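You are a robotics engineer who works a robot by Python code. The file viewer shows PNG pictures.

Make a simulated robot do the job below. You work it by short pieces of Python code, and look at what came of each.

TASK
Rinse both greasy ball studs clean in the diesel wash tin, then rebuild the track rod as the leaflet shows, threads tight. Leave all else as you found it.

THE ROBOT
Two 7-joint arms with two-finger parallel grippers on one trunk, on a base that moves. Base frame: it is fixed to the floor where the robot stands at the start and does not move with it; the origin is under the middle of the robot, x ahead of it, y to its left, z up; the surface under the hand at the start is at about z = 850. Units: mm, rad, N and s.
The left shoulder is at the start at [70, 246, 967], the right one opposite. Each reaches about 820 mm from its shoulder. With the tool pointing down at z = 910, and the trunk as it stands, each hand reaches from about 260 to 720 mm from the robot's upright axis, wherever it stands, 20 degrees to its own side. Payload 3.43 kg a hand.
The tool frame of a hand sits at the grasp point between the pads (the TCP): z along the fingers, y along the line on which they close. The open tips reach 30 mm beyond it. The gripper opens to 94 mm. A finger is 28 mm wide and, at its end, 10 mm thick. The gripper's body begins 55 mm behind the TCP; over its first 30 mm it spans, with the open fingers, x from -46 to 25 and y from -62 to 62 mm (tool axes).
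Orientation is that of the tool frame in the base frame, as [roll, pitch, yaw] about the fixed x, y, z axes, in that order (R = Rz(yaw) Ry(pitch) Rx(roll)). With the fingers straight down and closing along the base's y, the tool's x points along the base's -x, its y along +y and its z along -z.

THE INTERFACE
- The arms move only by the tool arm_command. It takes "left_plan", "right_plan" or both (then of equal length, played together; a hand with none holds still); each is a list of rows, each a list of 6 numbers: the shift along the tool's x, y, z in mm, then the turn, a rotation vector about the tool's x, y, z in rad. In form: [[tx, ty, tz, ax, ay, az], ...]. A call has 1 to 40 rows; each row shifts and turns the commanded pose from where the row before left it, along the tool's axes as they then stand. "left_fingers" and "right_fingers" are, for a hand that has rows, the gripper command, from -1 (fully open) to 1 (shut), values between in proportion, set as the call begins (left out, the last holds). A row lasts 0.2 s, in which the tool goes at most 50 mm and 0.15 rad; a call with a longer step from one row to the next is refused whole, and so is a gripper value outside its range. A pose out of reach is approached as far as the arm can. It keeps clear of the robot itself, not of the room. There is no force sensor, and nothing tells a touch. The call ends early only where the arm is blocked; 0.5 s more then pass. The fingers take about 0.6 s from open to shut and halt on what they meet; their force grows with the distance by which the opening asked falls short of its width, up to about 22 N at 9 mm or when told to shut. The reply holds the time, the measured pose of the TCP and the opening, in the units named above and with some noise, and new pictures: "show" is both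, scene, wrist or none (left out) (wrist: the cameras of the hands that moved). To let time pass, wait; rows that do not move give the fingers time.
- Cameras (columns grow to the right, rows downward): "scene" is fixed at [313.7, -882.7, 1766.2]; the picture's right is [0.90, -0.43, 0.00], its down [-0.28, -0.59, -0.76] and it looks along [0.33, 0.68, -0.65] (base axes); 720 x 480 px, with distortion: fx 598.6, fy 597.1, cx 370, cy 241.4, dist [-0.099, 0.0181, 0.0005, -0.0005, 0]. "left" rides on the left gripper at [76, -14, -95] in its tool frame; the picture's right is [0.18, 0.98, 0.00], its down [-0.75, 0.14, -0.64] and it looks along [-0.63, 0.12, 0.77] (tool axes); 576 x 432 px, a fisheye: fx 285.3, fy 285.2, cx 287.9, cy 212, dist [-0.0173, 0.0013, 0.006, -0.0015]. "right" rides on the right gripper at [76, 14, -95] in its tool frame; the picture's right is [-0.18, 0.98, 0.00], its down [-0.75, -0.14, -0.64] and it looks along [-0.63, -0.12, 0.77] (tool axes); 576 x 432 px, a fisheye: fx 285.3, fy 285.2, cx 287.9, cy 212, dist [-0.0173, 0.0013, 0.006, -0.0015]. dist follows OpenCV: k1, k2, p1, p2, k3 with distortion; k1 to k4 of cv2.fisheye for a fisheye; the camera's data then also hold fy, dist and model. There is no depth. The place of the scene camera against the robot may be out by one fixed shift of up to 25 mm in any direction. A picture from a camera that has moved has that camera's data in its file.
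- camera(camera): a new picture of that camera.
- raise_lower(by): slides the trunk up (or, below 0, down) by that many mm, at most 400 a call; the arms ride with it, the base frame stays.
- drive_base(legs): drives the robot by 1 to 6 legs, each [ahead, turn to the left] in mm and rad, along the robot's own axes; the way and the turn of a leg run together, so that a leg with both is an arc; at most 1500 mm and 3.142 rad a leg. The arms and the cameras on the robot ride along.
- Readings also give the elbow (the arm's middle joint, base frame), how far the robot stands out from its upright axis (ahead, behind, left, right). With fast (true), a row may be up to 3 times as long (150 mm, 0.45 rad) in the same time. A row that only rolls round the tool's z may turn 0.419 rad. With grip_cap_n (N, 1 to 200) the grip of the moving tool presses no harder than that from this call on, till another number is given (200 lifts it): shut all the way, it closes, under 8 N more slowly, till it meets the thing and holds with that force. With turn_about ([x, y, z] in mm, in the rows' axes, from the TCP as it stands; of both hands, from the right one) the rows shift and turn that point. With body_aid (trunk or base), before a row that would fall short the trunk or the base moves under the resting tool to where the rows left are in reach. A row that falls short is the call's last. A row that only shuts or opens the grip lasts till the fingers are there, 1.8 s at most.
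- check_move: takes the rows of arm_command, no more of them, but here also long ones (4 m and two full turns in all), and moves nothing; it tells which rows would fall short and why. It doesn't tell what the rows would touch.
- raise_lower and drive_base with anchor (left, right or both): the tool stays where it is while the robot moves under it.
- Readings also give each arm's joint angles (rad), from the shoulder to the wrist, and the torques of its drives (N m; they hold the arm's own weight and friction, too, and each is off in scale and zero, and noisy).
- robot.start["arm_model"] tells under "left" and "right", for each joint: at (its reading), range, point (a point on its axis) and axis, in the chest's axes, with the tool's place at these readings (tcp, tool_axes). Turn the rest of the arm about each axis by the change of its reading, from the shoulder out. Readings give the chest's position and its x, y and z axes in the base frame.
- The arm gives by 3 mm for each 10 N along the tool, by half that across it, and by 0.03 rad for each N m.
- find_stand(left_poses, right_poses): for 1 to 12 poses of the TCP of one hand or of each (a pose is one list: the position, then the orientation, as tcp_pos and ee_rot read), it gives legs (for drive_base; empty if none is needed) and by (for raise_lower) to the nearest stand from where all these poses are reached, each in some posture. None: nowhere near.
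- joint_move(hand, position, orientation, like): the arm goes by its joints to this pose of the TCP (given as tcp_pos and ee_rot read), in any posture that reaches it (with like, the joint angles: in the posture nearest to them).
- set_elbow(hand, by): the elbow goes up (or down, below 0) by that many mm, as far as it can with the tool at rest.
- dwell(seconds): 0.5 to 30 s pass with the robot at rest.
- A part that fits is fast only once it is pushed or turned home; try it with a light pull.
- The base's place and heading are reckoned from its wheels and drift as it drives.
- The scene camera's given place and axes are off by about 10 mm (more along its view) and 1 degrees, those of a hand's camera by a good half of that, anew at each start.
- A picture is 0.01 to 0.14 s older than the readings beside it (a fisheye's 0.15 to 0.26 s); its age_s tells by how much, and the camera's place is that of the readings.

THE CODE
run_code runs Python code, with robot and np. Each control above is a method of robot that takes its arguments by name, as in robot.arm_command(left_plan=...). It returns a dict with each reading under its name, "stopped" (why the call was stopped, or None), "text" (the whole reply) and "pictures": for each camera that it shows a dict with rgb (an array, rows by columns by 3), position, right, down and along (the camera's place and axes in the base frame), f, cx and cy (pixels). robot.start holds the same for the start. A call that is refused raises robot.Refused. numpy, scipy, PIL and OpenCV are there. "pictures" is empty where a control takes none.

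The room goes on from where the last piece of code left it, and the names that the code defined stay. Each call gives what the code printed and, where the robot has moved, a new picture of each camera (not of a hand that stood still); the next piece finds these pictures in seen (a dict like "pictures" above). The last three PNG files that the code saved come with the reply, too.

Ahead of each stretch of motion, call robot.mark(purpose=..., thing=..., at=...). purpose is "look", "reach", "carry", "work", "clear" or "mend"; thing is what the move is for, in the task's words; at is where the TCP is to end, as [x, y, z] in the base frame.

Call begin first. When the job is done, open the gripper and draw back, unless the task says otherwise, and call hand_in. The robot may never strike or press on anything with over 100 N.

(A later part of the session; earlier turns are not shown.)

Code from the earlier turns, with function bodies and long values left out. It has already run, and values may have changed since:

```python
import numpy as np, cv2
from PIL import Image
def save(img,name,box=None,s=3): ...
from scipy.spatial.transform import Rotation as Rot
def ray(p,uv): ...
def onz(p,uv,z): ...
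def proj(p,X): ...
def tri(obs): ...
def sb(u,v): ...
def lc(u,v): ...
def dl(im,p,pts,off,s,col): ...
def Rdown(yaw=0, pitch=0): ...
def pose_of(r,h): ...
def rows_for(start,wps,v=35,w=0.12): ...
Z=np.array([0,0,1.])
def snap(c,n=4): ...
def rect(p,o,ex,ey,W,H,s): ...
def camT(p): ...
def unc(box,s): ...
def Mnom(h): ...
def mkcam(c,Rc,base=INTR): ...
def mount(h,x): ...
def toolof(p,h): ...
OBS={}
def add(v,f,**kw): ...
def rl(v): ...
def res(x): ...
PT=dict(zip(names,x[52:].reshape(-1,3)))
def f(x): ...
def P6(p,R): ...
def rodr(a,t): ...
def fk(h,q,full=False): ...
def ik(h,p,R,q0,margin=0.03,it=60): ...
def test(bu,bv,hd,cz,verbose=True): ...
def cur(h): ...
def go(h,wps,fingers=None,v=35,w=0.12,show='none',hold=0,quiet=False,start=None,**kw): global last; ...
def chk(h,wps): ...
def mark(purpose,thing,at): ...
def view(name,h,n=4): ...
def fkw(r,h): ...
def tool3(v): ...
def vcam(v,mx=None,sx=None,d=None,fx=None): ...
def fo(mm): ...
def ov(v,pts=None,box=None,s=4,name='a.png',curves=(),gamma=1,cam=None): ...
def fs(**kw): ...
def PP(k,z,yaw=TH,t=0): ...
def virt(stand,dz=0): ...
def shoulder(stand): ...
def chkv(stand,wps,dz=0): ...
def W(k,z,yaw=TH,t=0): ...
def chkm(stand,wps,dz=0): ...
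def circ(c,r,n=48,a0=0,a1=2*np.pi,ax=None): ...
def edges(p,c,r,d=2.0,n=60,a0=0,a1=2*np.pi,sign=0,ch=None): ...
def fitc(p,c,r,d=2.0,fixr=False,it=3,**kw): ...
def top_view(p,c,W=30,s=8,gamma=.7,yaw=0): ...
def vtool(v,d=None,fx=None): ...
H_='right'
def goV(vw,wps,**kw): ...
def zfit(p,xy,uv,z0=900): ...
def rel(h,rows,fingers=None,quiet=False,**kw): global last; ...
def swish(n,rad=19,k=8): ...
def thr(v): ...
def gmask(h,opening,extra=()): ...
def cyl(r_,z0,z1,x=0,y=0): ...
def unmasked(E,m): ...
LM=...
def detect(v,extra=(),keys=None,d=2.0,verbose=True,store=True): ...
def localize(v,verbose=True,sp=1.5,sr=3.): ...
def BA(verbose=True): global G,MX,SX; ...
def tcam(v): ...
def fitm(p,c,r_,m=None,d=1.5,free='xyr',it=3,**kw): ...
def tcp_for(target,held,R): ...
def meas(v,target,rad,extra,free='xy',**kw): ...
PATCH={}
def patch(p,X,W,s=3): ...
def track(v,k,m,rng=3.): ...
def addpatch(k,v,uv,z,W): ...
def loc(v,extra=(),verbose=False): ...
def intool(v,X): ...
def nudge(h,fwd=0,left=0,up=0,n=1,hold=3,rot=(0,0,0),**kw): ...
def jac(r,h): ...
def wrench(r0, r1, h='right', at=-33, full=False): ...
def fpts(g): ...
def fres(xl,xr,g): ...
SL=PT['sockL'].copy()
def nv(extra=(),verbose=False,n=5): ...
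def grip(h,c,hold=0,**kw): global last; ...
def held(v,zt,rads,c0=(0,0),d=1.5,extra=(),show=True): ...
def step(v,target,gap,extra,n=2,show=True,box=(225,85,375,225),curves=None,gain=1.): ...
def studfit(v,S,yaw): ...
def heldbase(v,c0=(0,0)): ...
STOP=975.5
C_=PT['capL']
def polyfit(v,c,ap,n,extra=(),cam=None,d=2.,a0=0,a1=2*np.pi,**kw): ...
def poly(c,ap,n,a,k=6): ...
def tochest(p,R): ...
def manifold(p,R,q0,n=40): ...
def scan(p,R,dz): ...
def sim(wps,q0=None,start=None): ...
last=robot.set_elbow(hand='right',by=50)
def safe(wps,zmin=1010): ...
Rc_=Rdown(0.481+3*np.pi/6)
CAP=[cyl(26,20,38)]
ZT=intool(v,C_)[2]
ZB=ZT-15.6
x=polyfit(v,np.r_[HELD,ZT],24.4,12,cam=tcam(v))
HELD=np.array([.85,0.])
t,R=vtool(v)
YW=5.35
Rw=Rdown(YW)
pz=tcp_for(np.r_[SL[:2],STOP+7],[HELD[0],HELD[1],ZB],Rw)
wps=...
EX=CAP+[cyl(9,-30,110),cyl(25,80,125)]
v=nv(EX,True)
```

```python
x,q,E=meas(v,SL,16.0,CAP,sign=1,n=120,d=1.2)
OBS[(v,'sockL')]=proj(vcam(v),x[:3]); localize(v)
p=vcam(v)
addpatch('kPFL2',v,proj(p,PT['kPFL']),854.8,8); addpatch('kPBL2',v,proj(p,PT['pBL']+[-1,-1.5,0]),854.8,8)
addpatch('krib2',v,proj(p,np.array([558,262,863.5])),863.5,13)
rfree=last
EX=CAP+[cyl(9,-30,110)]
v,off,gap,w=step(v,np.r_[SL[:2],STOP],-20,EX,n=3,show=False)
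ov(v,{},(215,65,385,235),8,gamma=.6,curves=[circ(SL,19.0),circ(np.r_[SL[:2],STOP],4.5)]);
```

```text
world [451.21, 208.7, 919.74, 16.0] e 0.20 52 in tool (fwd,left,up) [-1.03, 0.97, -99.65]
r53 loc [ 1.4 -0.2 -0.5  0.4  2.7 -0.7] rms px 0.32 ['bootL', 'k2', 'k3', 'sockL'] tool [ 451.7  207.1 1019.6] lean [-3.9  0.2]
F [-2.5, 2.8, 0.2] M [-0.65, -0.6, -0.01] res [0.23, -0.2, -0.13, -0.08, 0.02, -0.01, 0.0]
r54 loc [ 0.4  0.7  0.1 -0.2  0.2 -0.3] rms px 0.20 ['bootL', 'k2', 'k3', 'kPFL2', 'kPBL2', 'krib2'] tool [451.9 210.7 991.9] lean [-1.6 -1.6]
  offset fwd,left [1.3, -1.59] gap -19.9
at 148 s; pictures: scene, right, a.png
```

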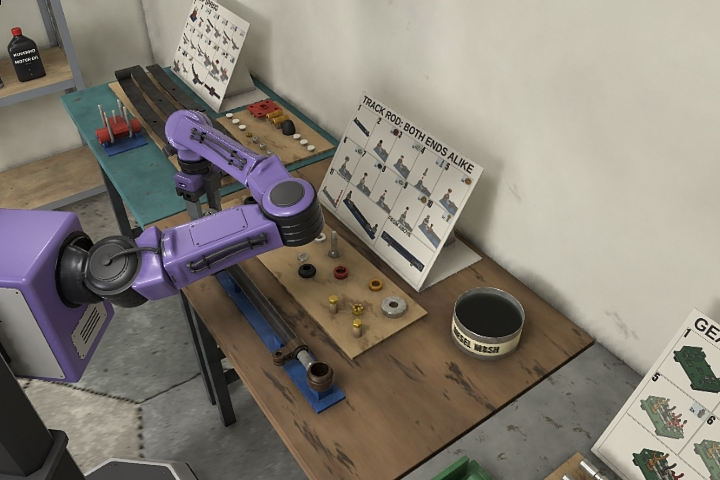

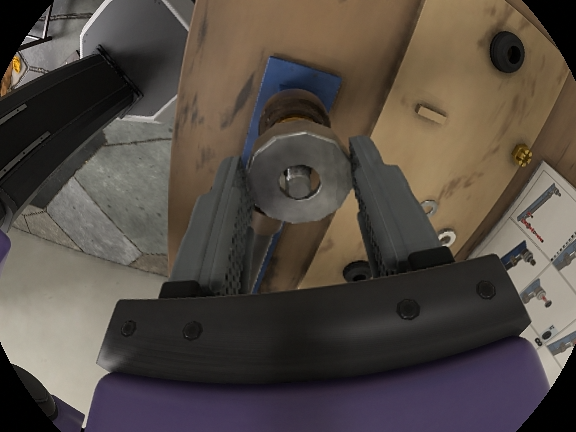

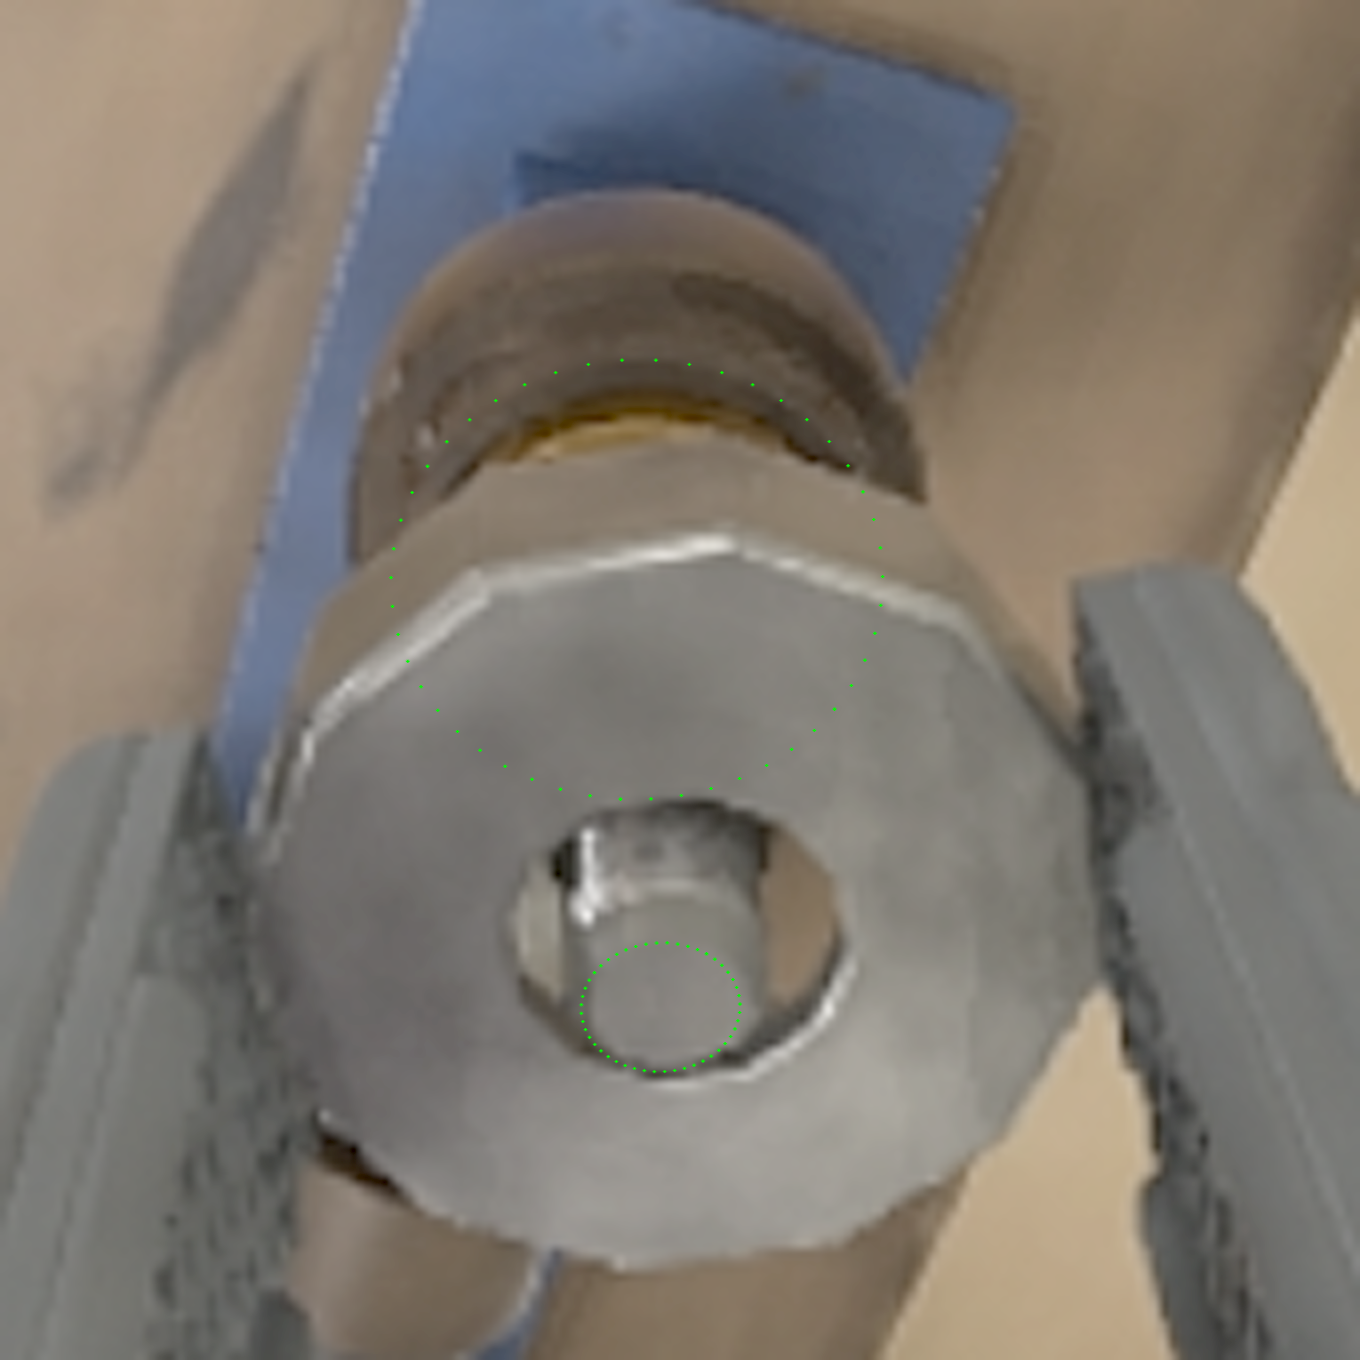

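```python
q=intool(v,SL); off=q[:2]-HELD; dz=ZB-q[2]-4.5; r0_=last
rel(H_,[[-.7*off[0],.7*off[1],2,0,0,0]]+[[0,0,(dz-2)/4,0,0,0]]*4+[[0]*6]*3)
wrench(r0_,last,at=ZB); v=nv(EX); q=intool(v,SL); print(q[:2]-HELD,'gap',ZB-q[2])
# where is the stud's tip in the hand?
pt=tcam(v); zs=intool(v,np.r_[SL[:2],974.0]); x,e,E=fitm(pt,zs,5.9,gmask(H_,50),d=2,free='xy',a0=-1.7,a1=1.7); print('stud tip',x,'map',zs,e,len(E))
ov(v,{},(215,85,385,265),8,gamma=.6,curves=[circ(SL-Z*10,24),circ(np.r_[SL[:2],STOP],4.5),circ(np.r_[SL[:2],974],5.9)]);
```

```text
t 149.5 pos [450.7, 209.3, 962.3] rot [-3.14, 0.001, 2.208] open 50.0 q7 -2.806 tau [14.75, -1.24, 8.8, -0.49, 0.05, -0.09, 0.01]
F [-0.5, 1.6, 0.5] M [-0.4, -0.17, -0.0] res [0.09, -0.08, -0.05, -0.04, 0.01, -0.0, -0.0]
r55 loc [ 0.5 -0.  -1.1 -0.4  0.5  0.3] rms px 0.46 ['bootL', 'k2', 'k3', 'kPFL2', 'kPBL2', 'krib2'] tool [451.  209.1 961.3] lean [-1.2 -1.1]
[0.5 0.1] gap 5.342823471123651
stud tip [ 0.8  0.3 12.7  5.9] map [ 1.4 -0.  12.7] 0.1327192220149609 59
at 150 s; pictures: scene, right, a.png
```

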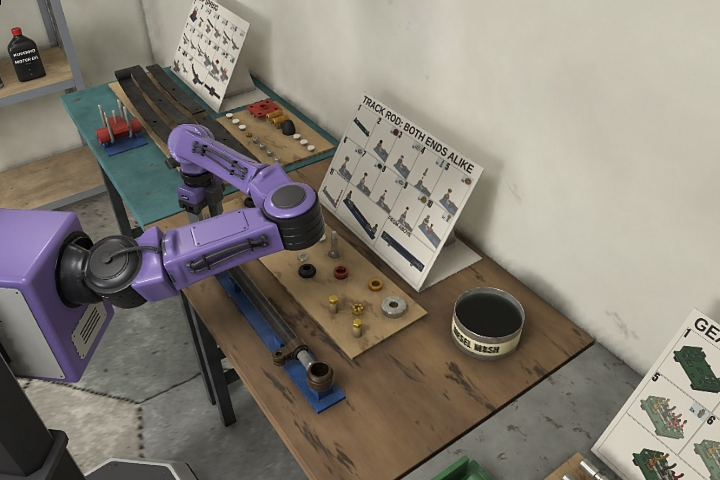

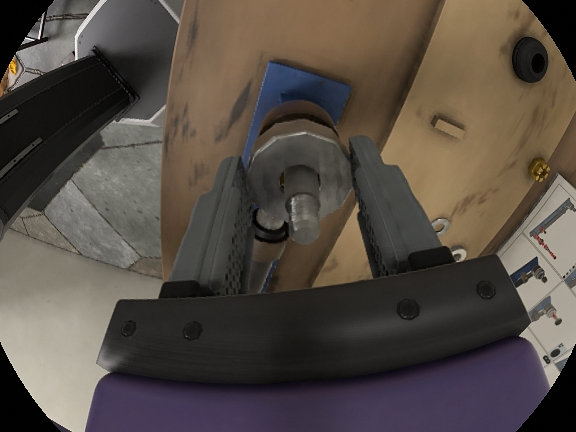

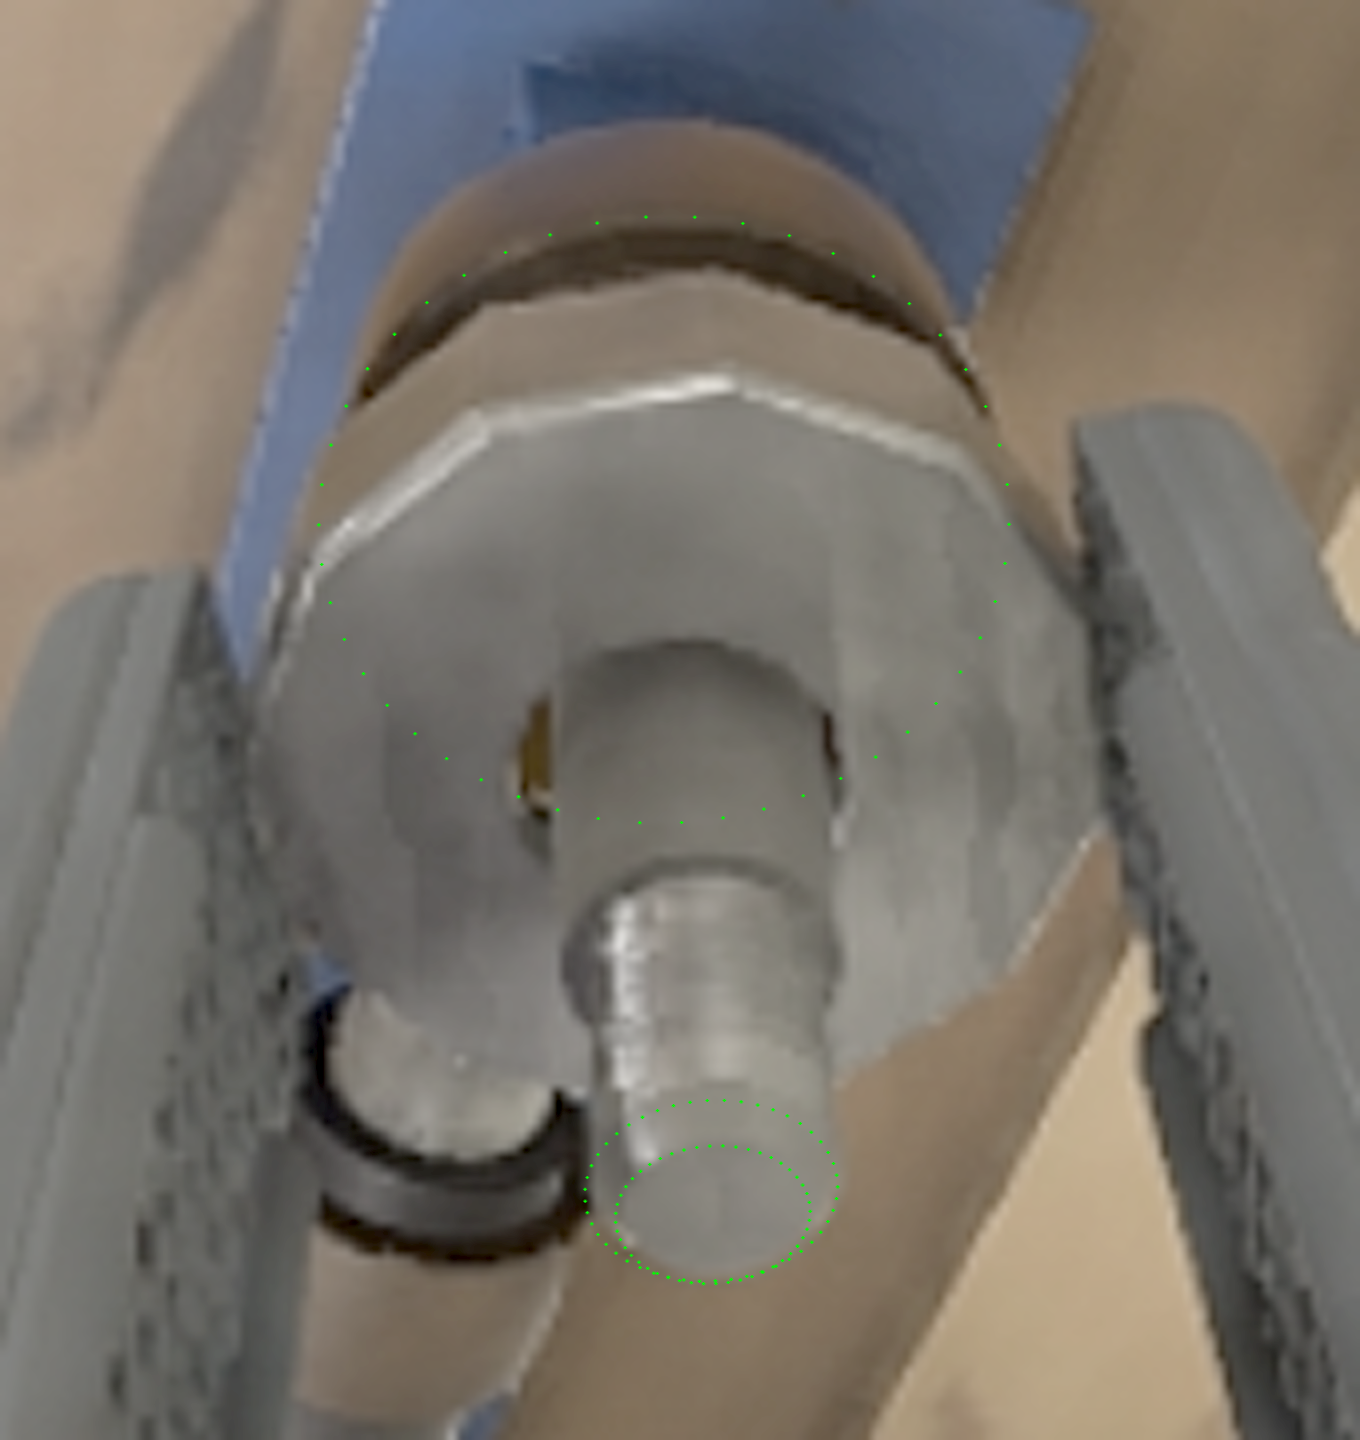

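```python
del PATCH['krib2']
for k in [k for k in OBS if k[1]=='krib2']: del OBS[k]
rfree=last
rel(H_,[[-.2,.3,2.5,0,0,0]]+[[0,0,2.5,0,0,0]]*3+[[0]*6]*3)
wrench(rfree,last,at=ZB); v=nv(EX); q=intool(v,SL); print(q[:2]-HELD,'gap',ZB-q[2])
ov(v,{},(215,85,385,265),8,gamma=.6,curves=[circ(SL-Z*10,24)]);
```

```text
t 151.0 pos [450.7, 208.4, 954.2] rot [3.141, -0.001, 2.208] open 50.0 q7 -2.819 tau [12.3, -1.76, 6.82, 0.08, 0.18, 0.16, -0.02]
F [2.1, 0.1, 7.1] M [0.04, 0.17, -0.03] res [0.09, 0.03, -0.04, 0.01, -0.0, 0.01, -0.0]
r56 loc [ 0.9 -0.1 -1.   0.7 -1.  -0.4] rms px 0.37 ['bootL', 'k3', 'kPFL2', 'kPBL2'] tool [451.9 208.8 953.5] lean [0.4 2.1]
[-0.1 -0.5] gap -2.5053651454395904
at 151 s; pictures: scene, right, a.png
```

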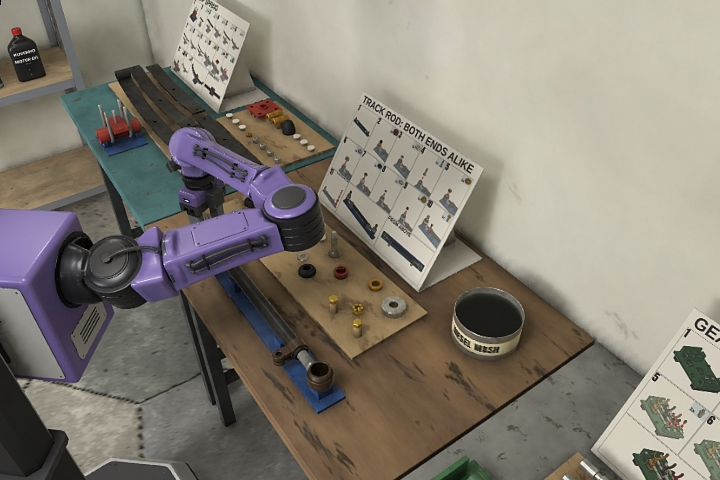

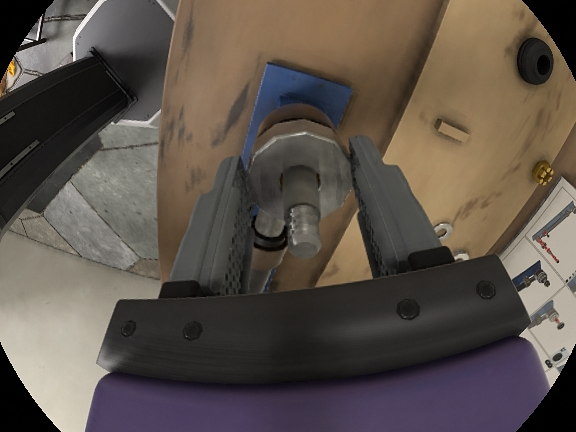

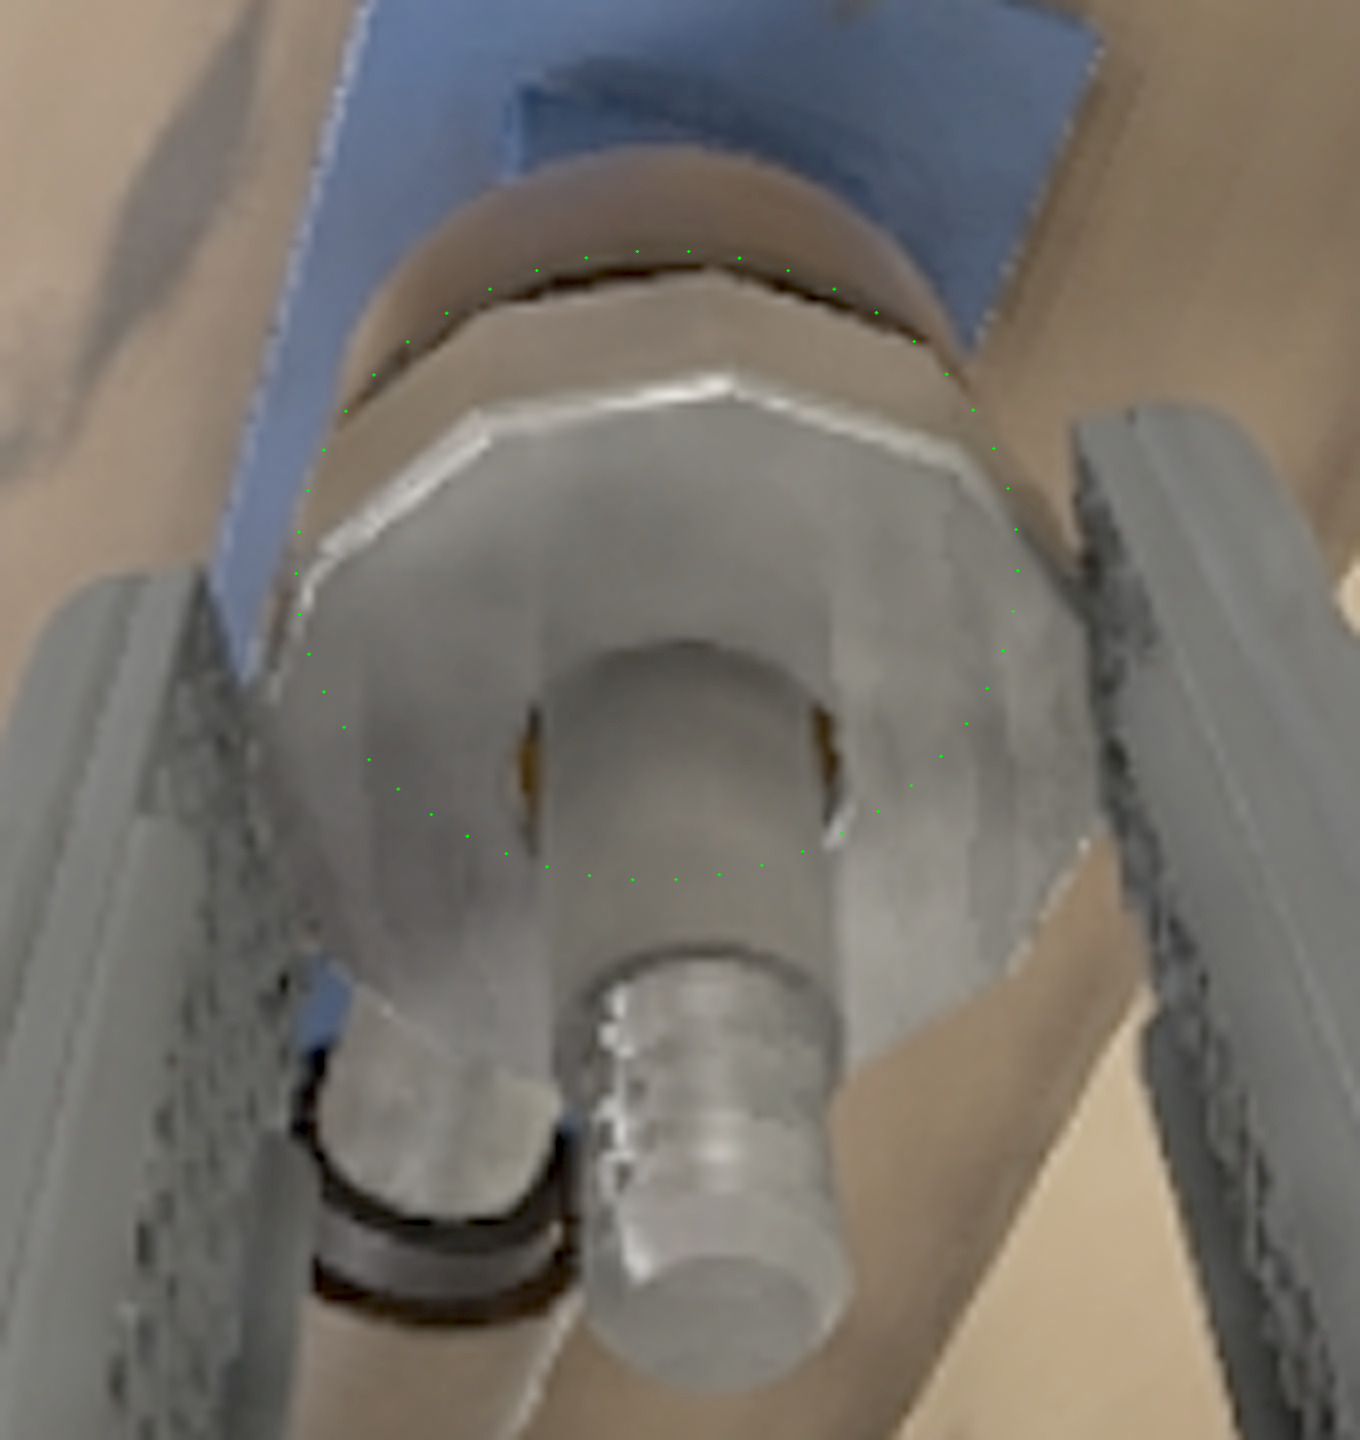

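```python
def turn(a,feed=0,per=0.3,hold=1,about=True,quiet=False):
    n=int(np.ceil(abs(a)/per)); rows=[[0,0,0,0,0,a/n]]*n
    if feed: rows=[[0,0,feed,0,0,0]]+rows
    kw=dict(turn_about=[float(-HELD[0]),float(HELD[1]),0.]) if about else {}
    r=rel(H_,rows+[[0]*6]*hold,quiet=True,**kw); t,R=pose_of(r,H_); tf=fkw(r,H_)[0]
    if not quiet: print('t',r['t'],'q7 %.2f'%r[H_+'_joint angles'][6],'tau7',r[H_+'_joint torques'][6],'z %.1f %.1f'%(t[2],tf[2]),'xy',t[:2],'open',r[H_+'_opening'],end=' '); wrench(rfree,r,at=ZB)
    return r
mark('work','cap',[452,208,948])
print(robot.check_move(right_plan=[[0,0,0,0,0,.4]]*14)['text'])
turn(1.5,feed=1.0)
if last['right_joint torques'][6]<0.3: turn(1.5)
```

```text
every row is in reach
t 152.9 q7 -1.36 tau7 0.04 z 954.2 954.2 xy [452.6 208.6] open 50.0 F [0.3, 3.0, 11.2] M [-0.21, -0.15, 0.03] res [-0.33, 0.1, 0.16, -0.01, 0.0, -0.01, 0.0]
t 154.7 q7 0.10 tau7 0.05 z 954.2 954.4 xy [452.2 206.3] open 50.0 F [-6.7, -1.0, 11.4] M [-0.29, -0.9, 0.04] res [-0.29, 0.35, 0.16, 0.04, -0.01, -0.0, -0.0]
at 155 s; pictures: scene, right
```

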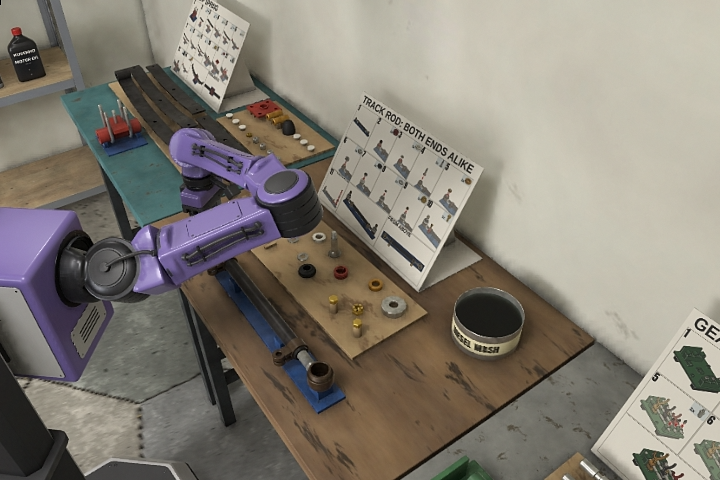

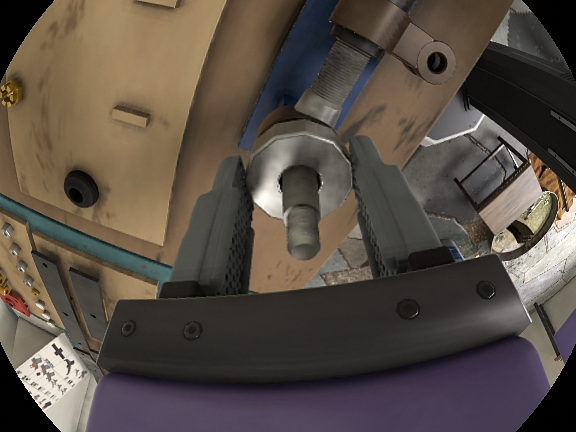

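```python
v=nv(EX); print(intool(v,SL))
turn(1.55,hold=3)
v=nv(EX); print(intool(v,SL)); held(v,ZT,[9.9],HELD,extra=[cyl(8,-30,22)])
ov(v,{},(215,85,385,275),7,gamma=.6,curves=[circ(SL-Z*10,24)]);
```

```text
r57 loc [ 0.3  0.2 -0.5  0.9  0.4  4.7] rms px 0.08 ['bootL', 'clampL', 'k2'] tool [452.7 207.1 953.6] lean [0.5 1.8]
[  1.2   0.  -33.8]
t 156.5 q7 1.57 tau7 0.02 z 952.8 954.4 xy [451.7 207.2] open 50.0 F [-7.0, -9.3, 10.1] M [1.37, -1.67, 0.02] res [-0.45, 0.99, 0.31, 0.18, -0.05, -0.02, 0.01]
r58 loc [ 0.3  0.4  0.2 -0.2  5.5  0.2] rms px 0.31 ['washR', 'whiteR', 'bootR', 'clampL', 'kPFL', 'k2', 'k3', 'k4'] tool [451.6 207.6 953.8] lean [-3.3 -1.6]
[  0.6  -0.  -34.1]
 held [0.44, -0.17, -20.66, 9.66] e 0.09 23
at 157 s; pictures: scene, right, a.png
```

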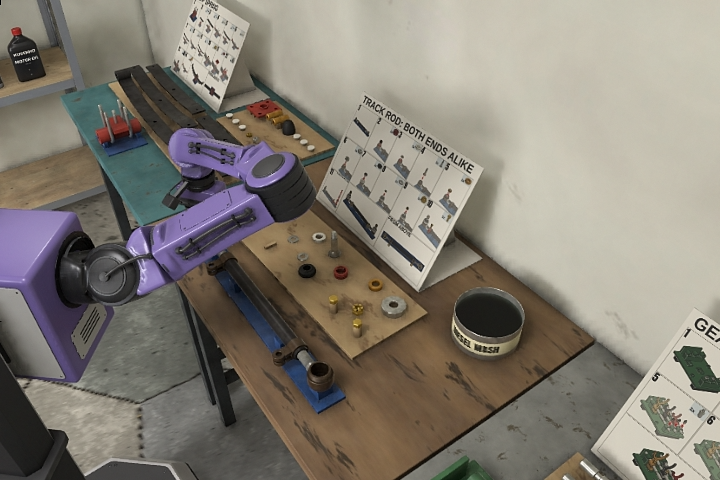

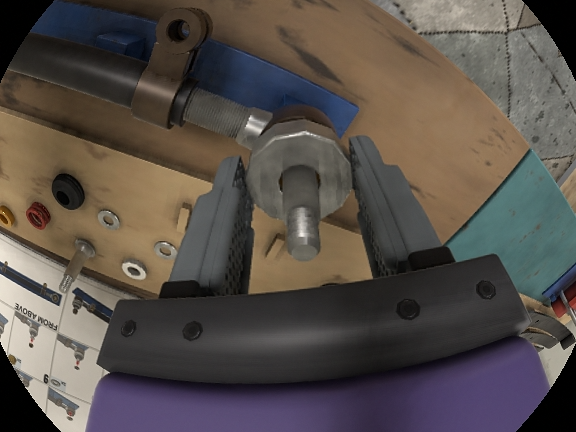

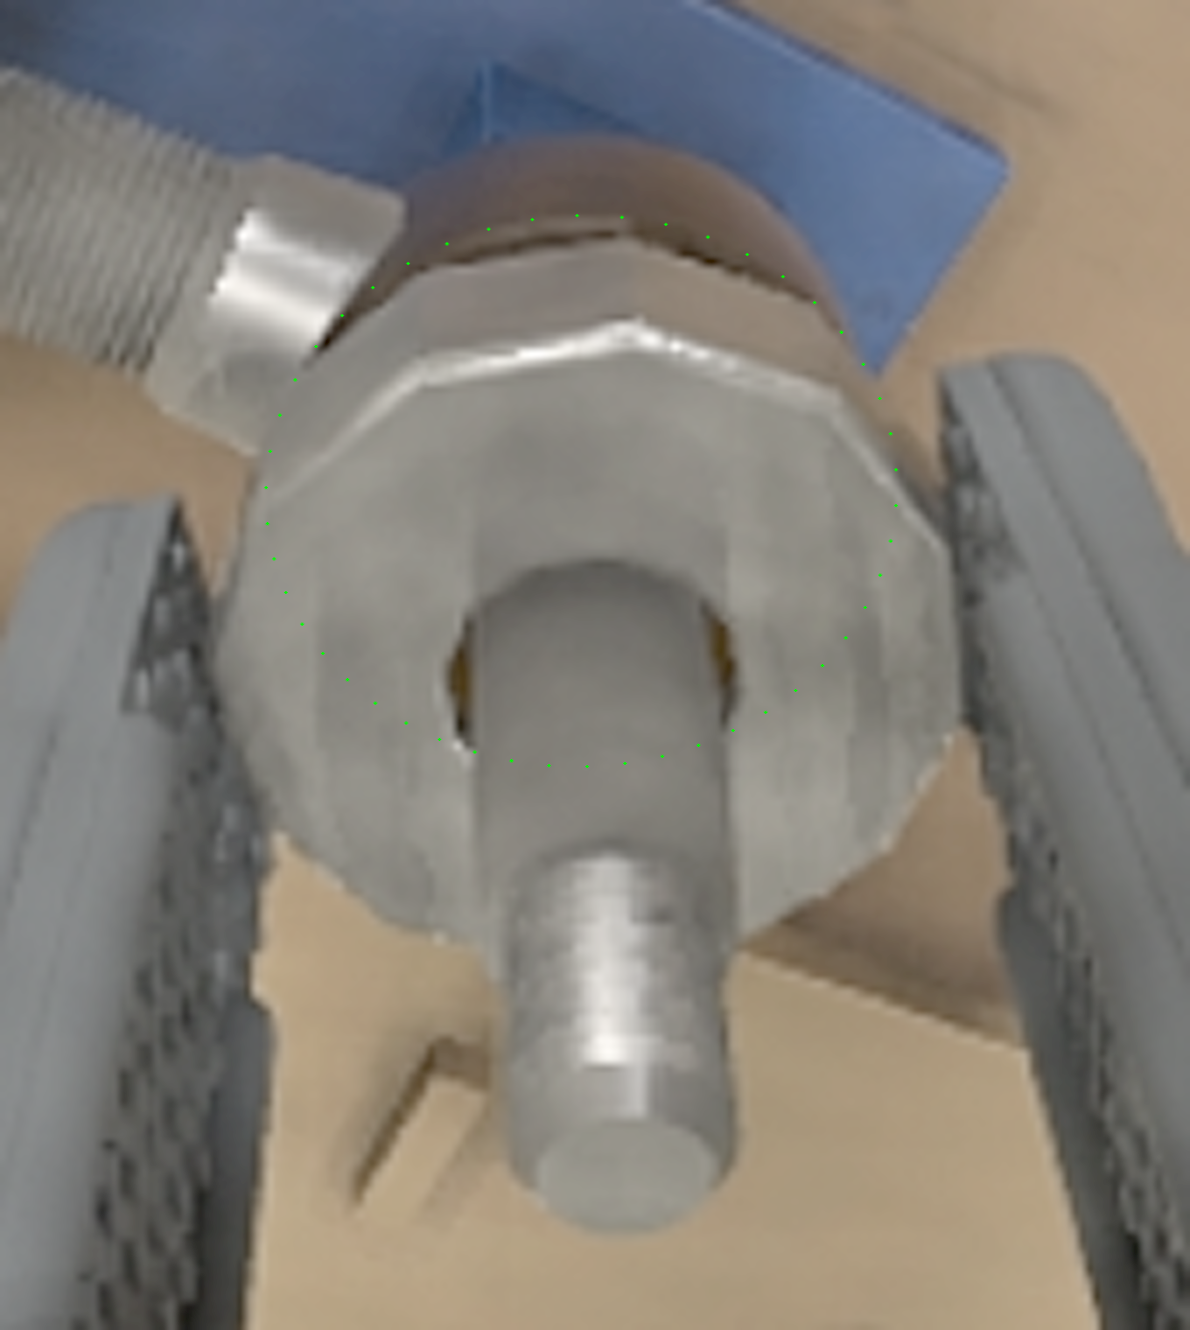

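```python
turn(1.35,hold=3)
v=nv(EX); print(intool(v,SL))
Image.fromarray(np.hstack([ov(w,{},(255,95,350,275),5.5,name=None,gamma=.6) for w in ['r56','r58',v]])).save('a.png')
```

```text
t 158.2 q7 2.77 tau7 0.04 z 953.3 953.4 xy [451.  208.7] open 50.0 F [0.6, -8.9, 9.7] M [2.01, 0.07, 0.06] res [-0.86, 1.94, 0.64, 0.19, -0.1, -0.11, 0.03]
r59 loc [ 0.   0.8 -0.4 -1.3  2.1 -0.2] rms px 0.33 ['bootL', 'clampL', 'k2', 'k3', 'kPFL2', 'kPBL2'] tool [451.6 208.9 952.8] lean [-2.1 -1.3]
[  0.8  -0.6 -33.1]
at 158 s; pictures: scene, right, a.png
```

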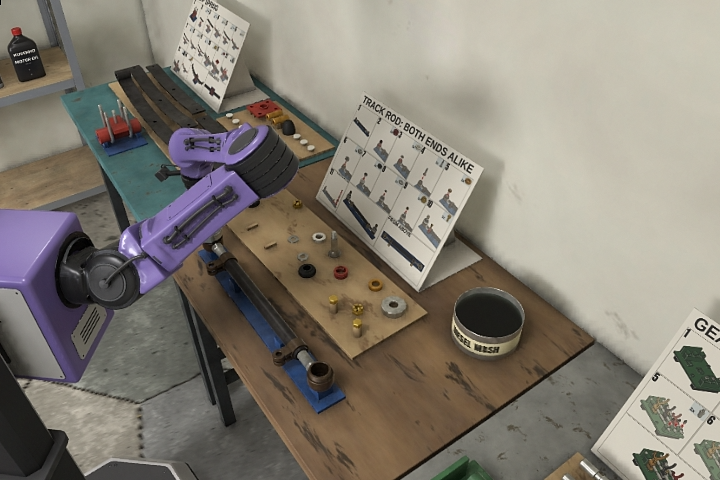

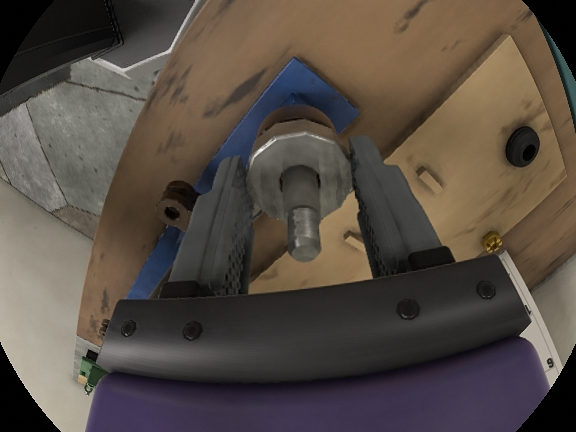

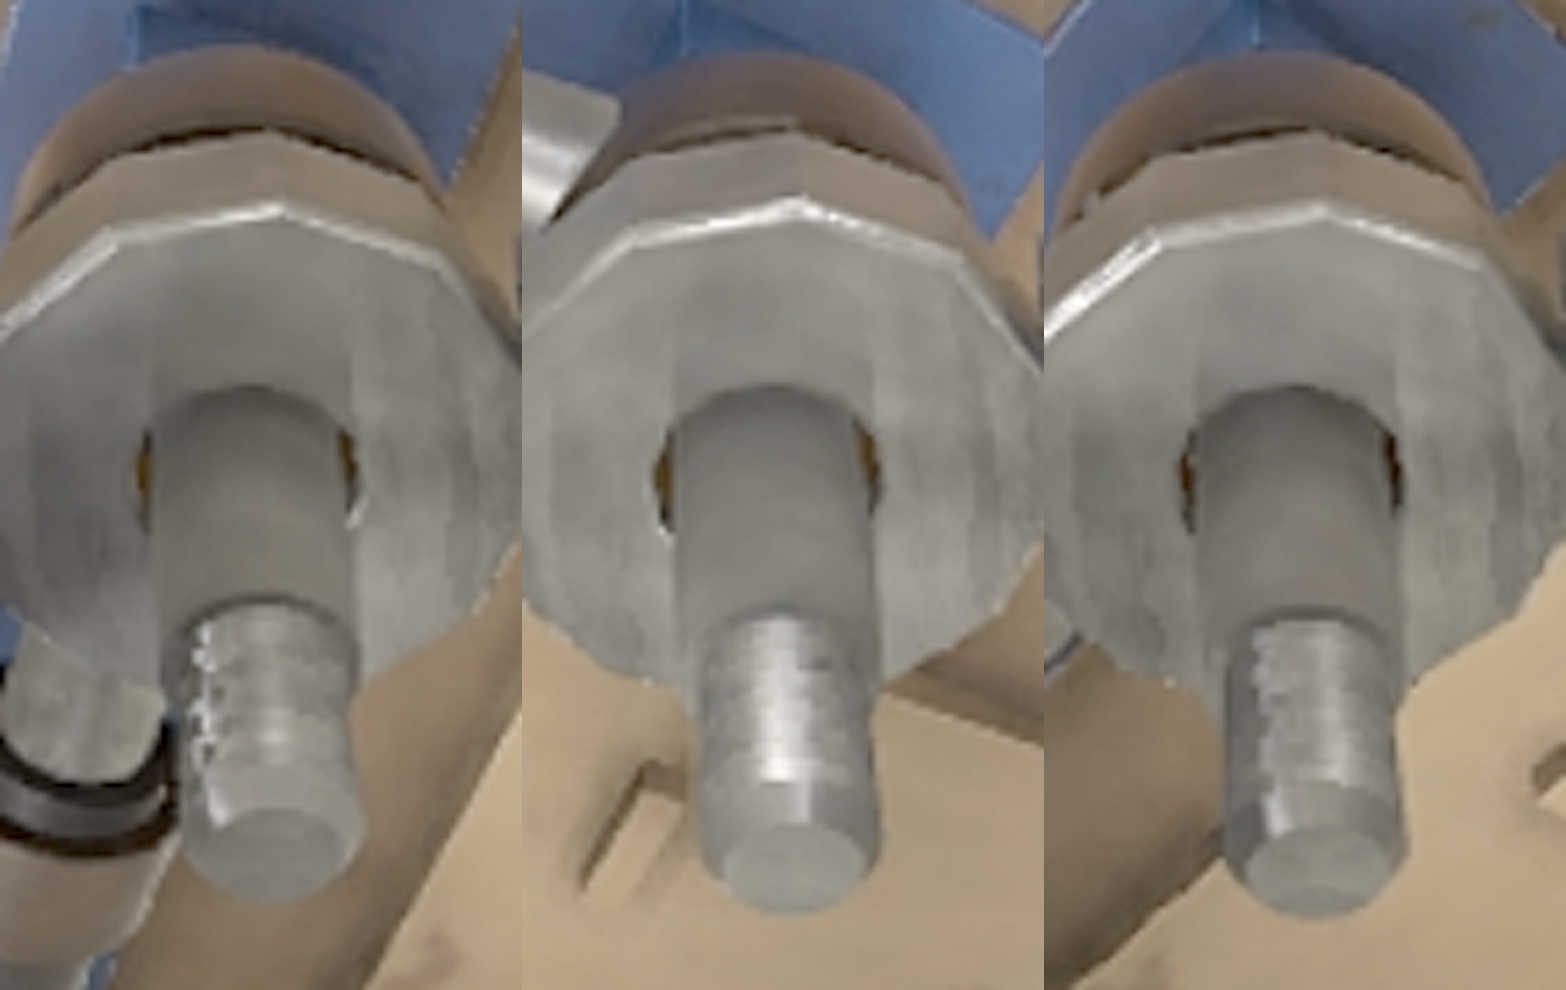

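```python
print(last['right_joint angles'],last['right_elbow'])
def rewind(a,op,up=0,about=True,hold=0):
    n=int(np.ceil(abs(a)/.41)); kw=dict(turn_about=[float(-HELD[0]),float(HELD[1]),0.]) if about else {}
    rel(H_,[[0,0,-up,0,0,0]]+[[0,0,0,0,0,-a/n]]*n+[[0]*6]*hold,fingers=fo(op),quiet=True,**kw)
    print('rewound q',last[H_+'_joint angles'],'elbow',last['right_elbow'],last[H_+'_tcp_pos'],last[H_+'_opening'])
print(robot.check_move(right_plan=[[0,0,0,0,0,-5.76/15]]*15)['text'])
rewind(11*np.pi/6,60,up=2.5,hold=3)
v=nv(EX); print(intool(v,SL)); rfree=last
x=polyfit(v,np.r_[HELD,ZT],24.4,12,cam=tcam(v),extra=[cyl(8,-30,22)])
ov(v,{},(215,85,385,275),6,gamma=.6,cam=tcam(v),curves=[poly(np.r_[x[:2],ZT],x[2],12,x[3],3)]);
```

```text
[2.684, 0.923, 0.414, 2.19, -0.766, -1.358, 2.772] [508.9, -100.7, 1267.8]
every row is in reach
rewound q [2.025, 1.239, 1.169, 2.194, -0.86, -1.829, -2.681] elbow [549.9, -111.3, 1157.8] [449.6, 209.0, 953.0] 60.2
r60 loc [ 0.6  0.4 -1.5  0.7 -0.7 -0.1] rms px 0.66 ['k3', 'kPFL2', 'kPBL2'] tool [450.9 209.1 951. ] lean [0.7 1.6]
[  1.5   0.3 -31.3]
 poly [1.514, 0.48, 24.774, 0.52] e 0.34 144
at 162 s; pictures: scene, right, a.png
```

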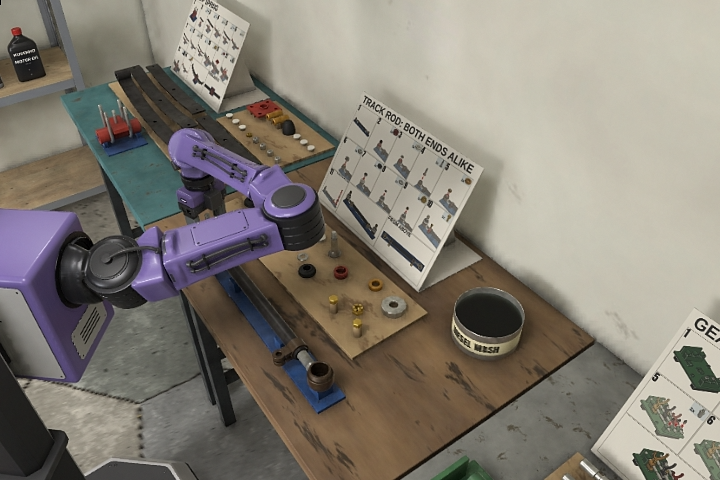

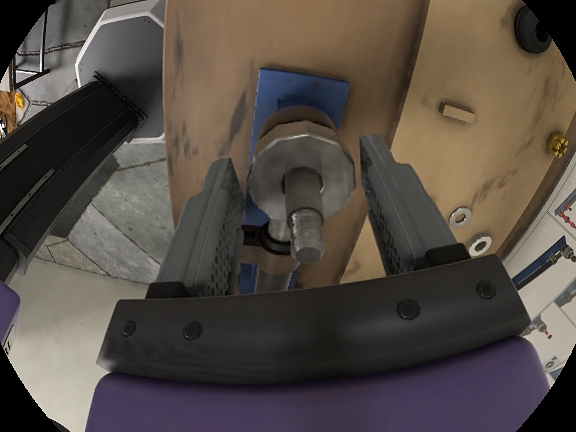

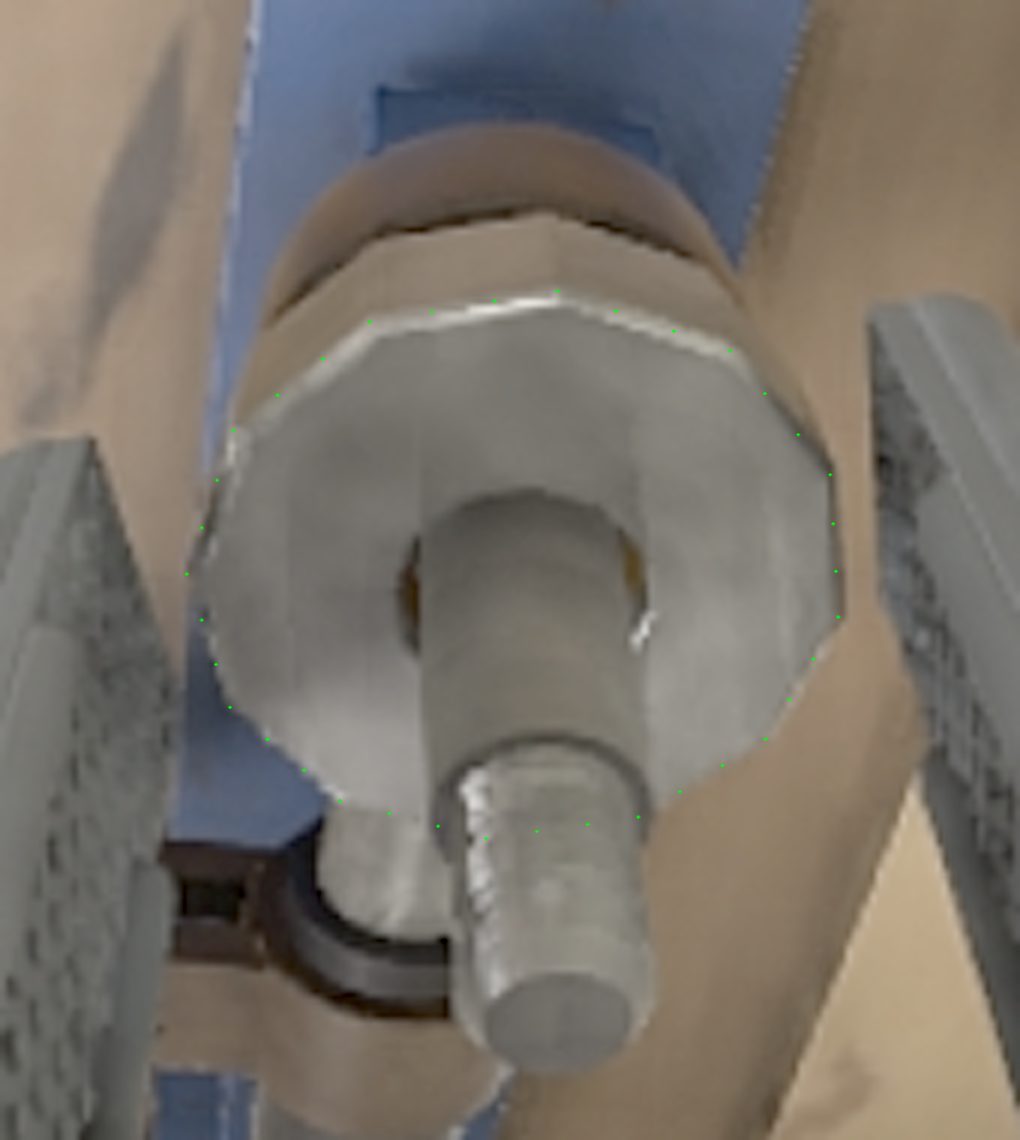

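```python
def stroke(total,parts=3,feed=2.0,lim=0.25,per=0.33):
    for i in range(parts):
        r=turn(total/parts,feed=feed if i==0 else 0,per=per,hold=0 if i<parts-1 else 2)
        if r[H_+'_joint torques'][6]>lim or r['stopped']: return True
    return False
HELD=np.array([1.1,0.]); grip(H_,1)
tight=stroke(11*np.pi/6)
v=nv(EX); print(intool(v,SL),tight)
Image.fromarray(np.hstack([ov(w,{},(255,95,350,280),5.5,name=None,gamma=.6) for w in ['r59','r60',v]])).save('a.png')
```

```text
open 50.1 [451.6, 209.3, 952.1] None
t 165.0 q7 -0.82 tau7 0.02 z 951.8 952.7 xy [453.6 207.2] open 50.1 F [-4.2, 4.8, 4.4] M [-0.6, -0.03, 0.0] res [-0.21, 0.21, 0.11, 0.04, -0.01, -0.0, -0.0]
t 166.8 q7 1.04 tau7 0.04 z 950.7 951.7 xy [453.  206.9] open 50.1 F [-4.2, -3.2, 1.3] M [0.27, -1.46, 0.02] res [-0.24, 0.55, 0.16, 0.12, -0.03, -0.0, 0.0]
t 168.4 q7 2.79 tau7 0.04 z 951.7 951.5 xy [450.7 208.8] open 50.1 F [-0.2, -7.7, 2.2] M [2.18, 0.21, 0.05] res [-0.89, 1.99, 0.65, 0.21, -0.1, -0.11, 0.03]
r61 loc [ 0.6  0.2 -0.1 -1.8  1.6 26.9] rms px 0.35 ['bootL', 'clampL', 'k2', 'k3', 'kPFL2', 'kPBL2'] tool [451.1 209.1 951. ] lean [-3.   2.3]
[  1.4  -0.6 -31.2] False
at 168 s; pictures: scene, right, a.png
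```

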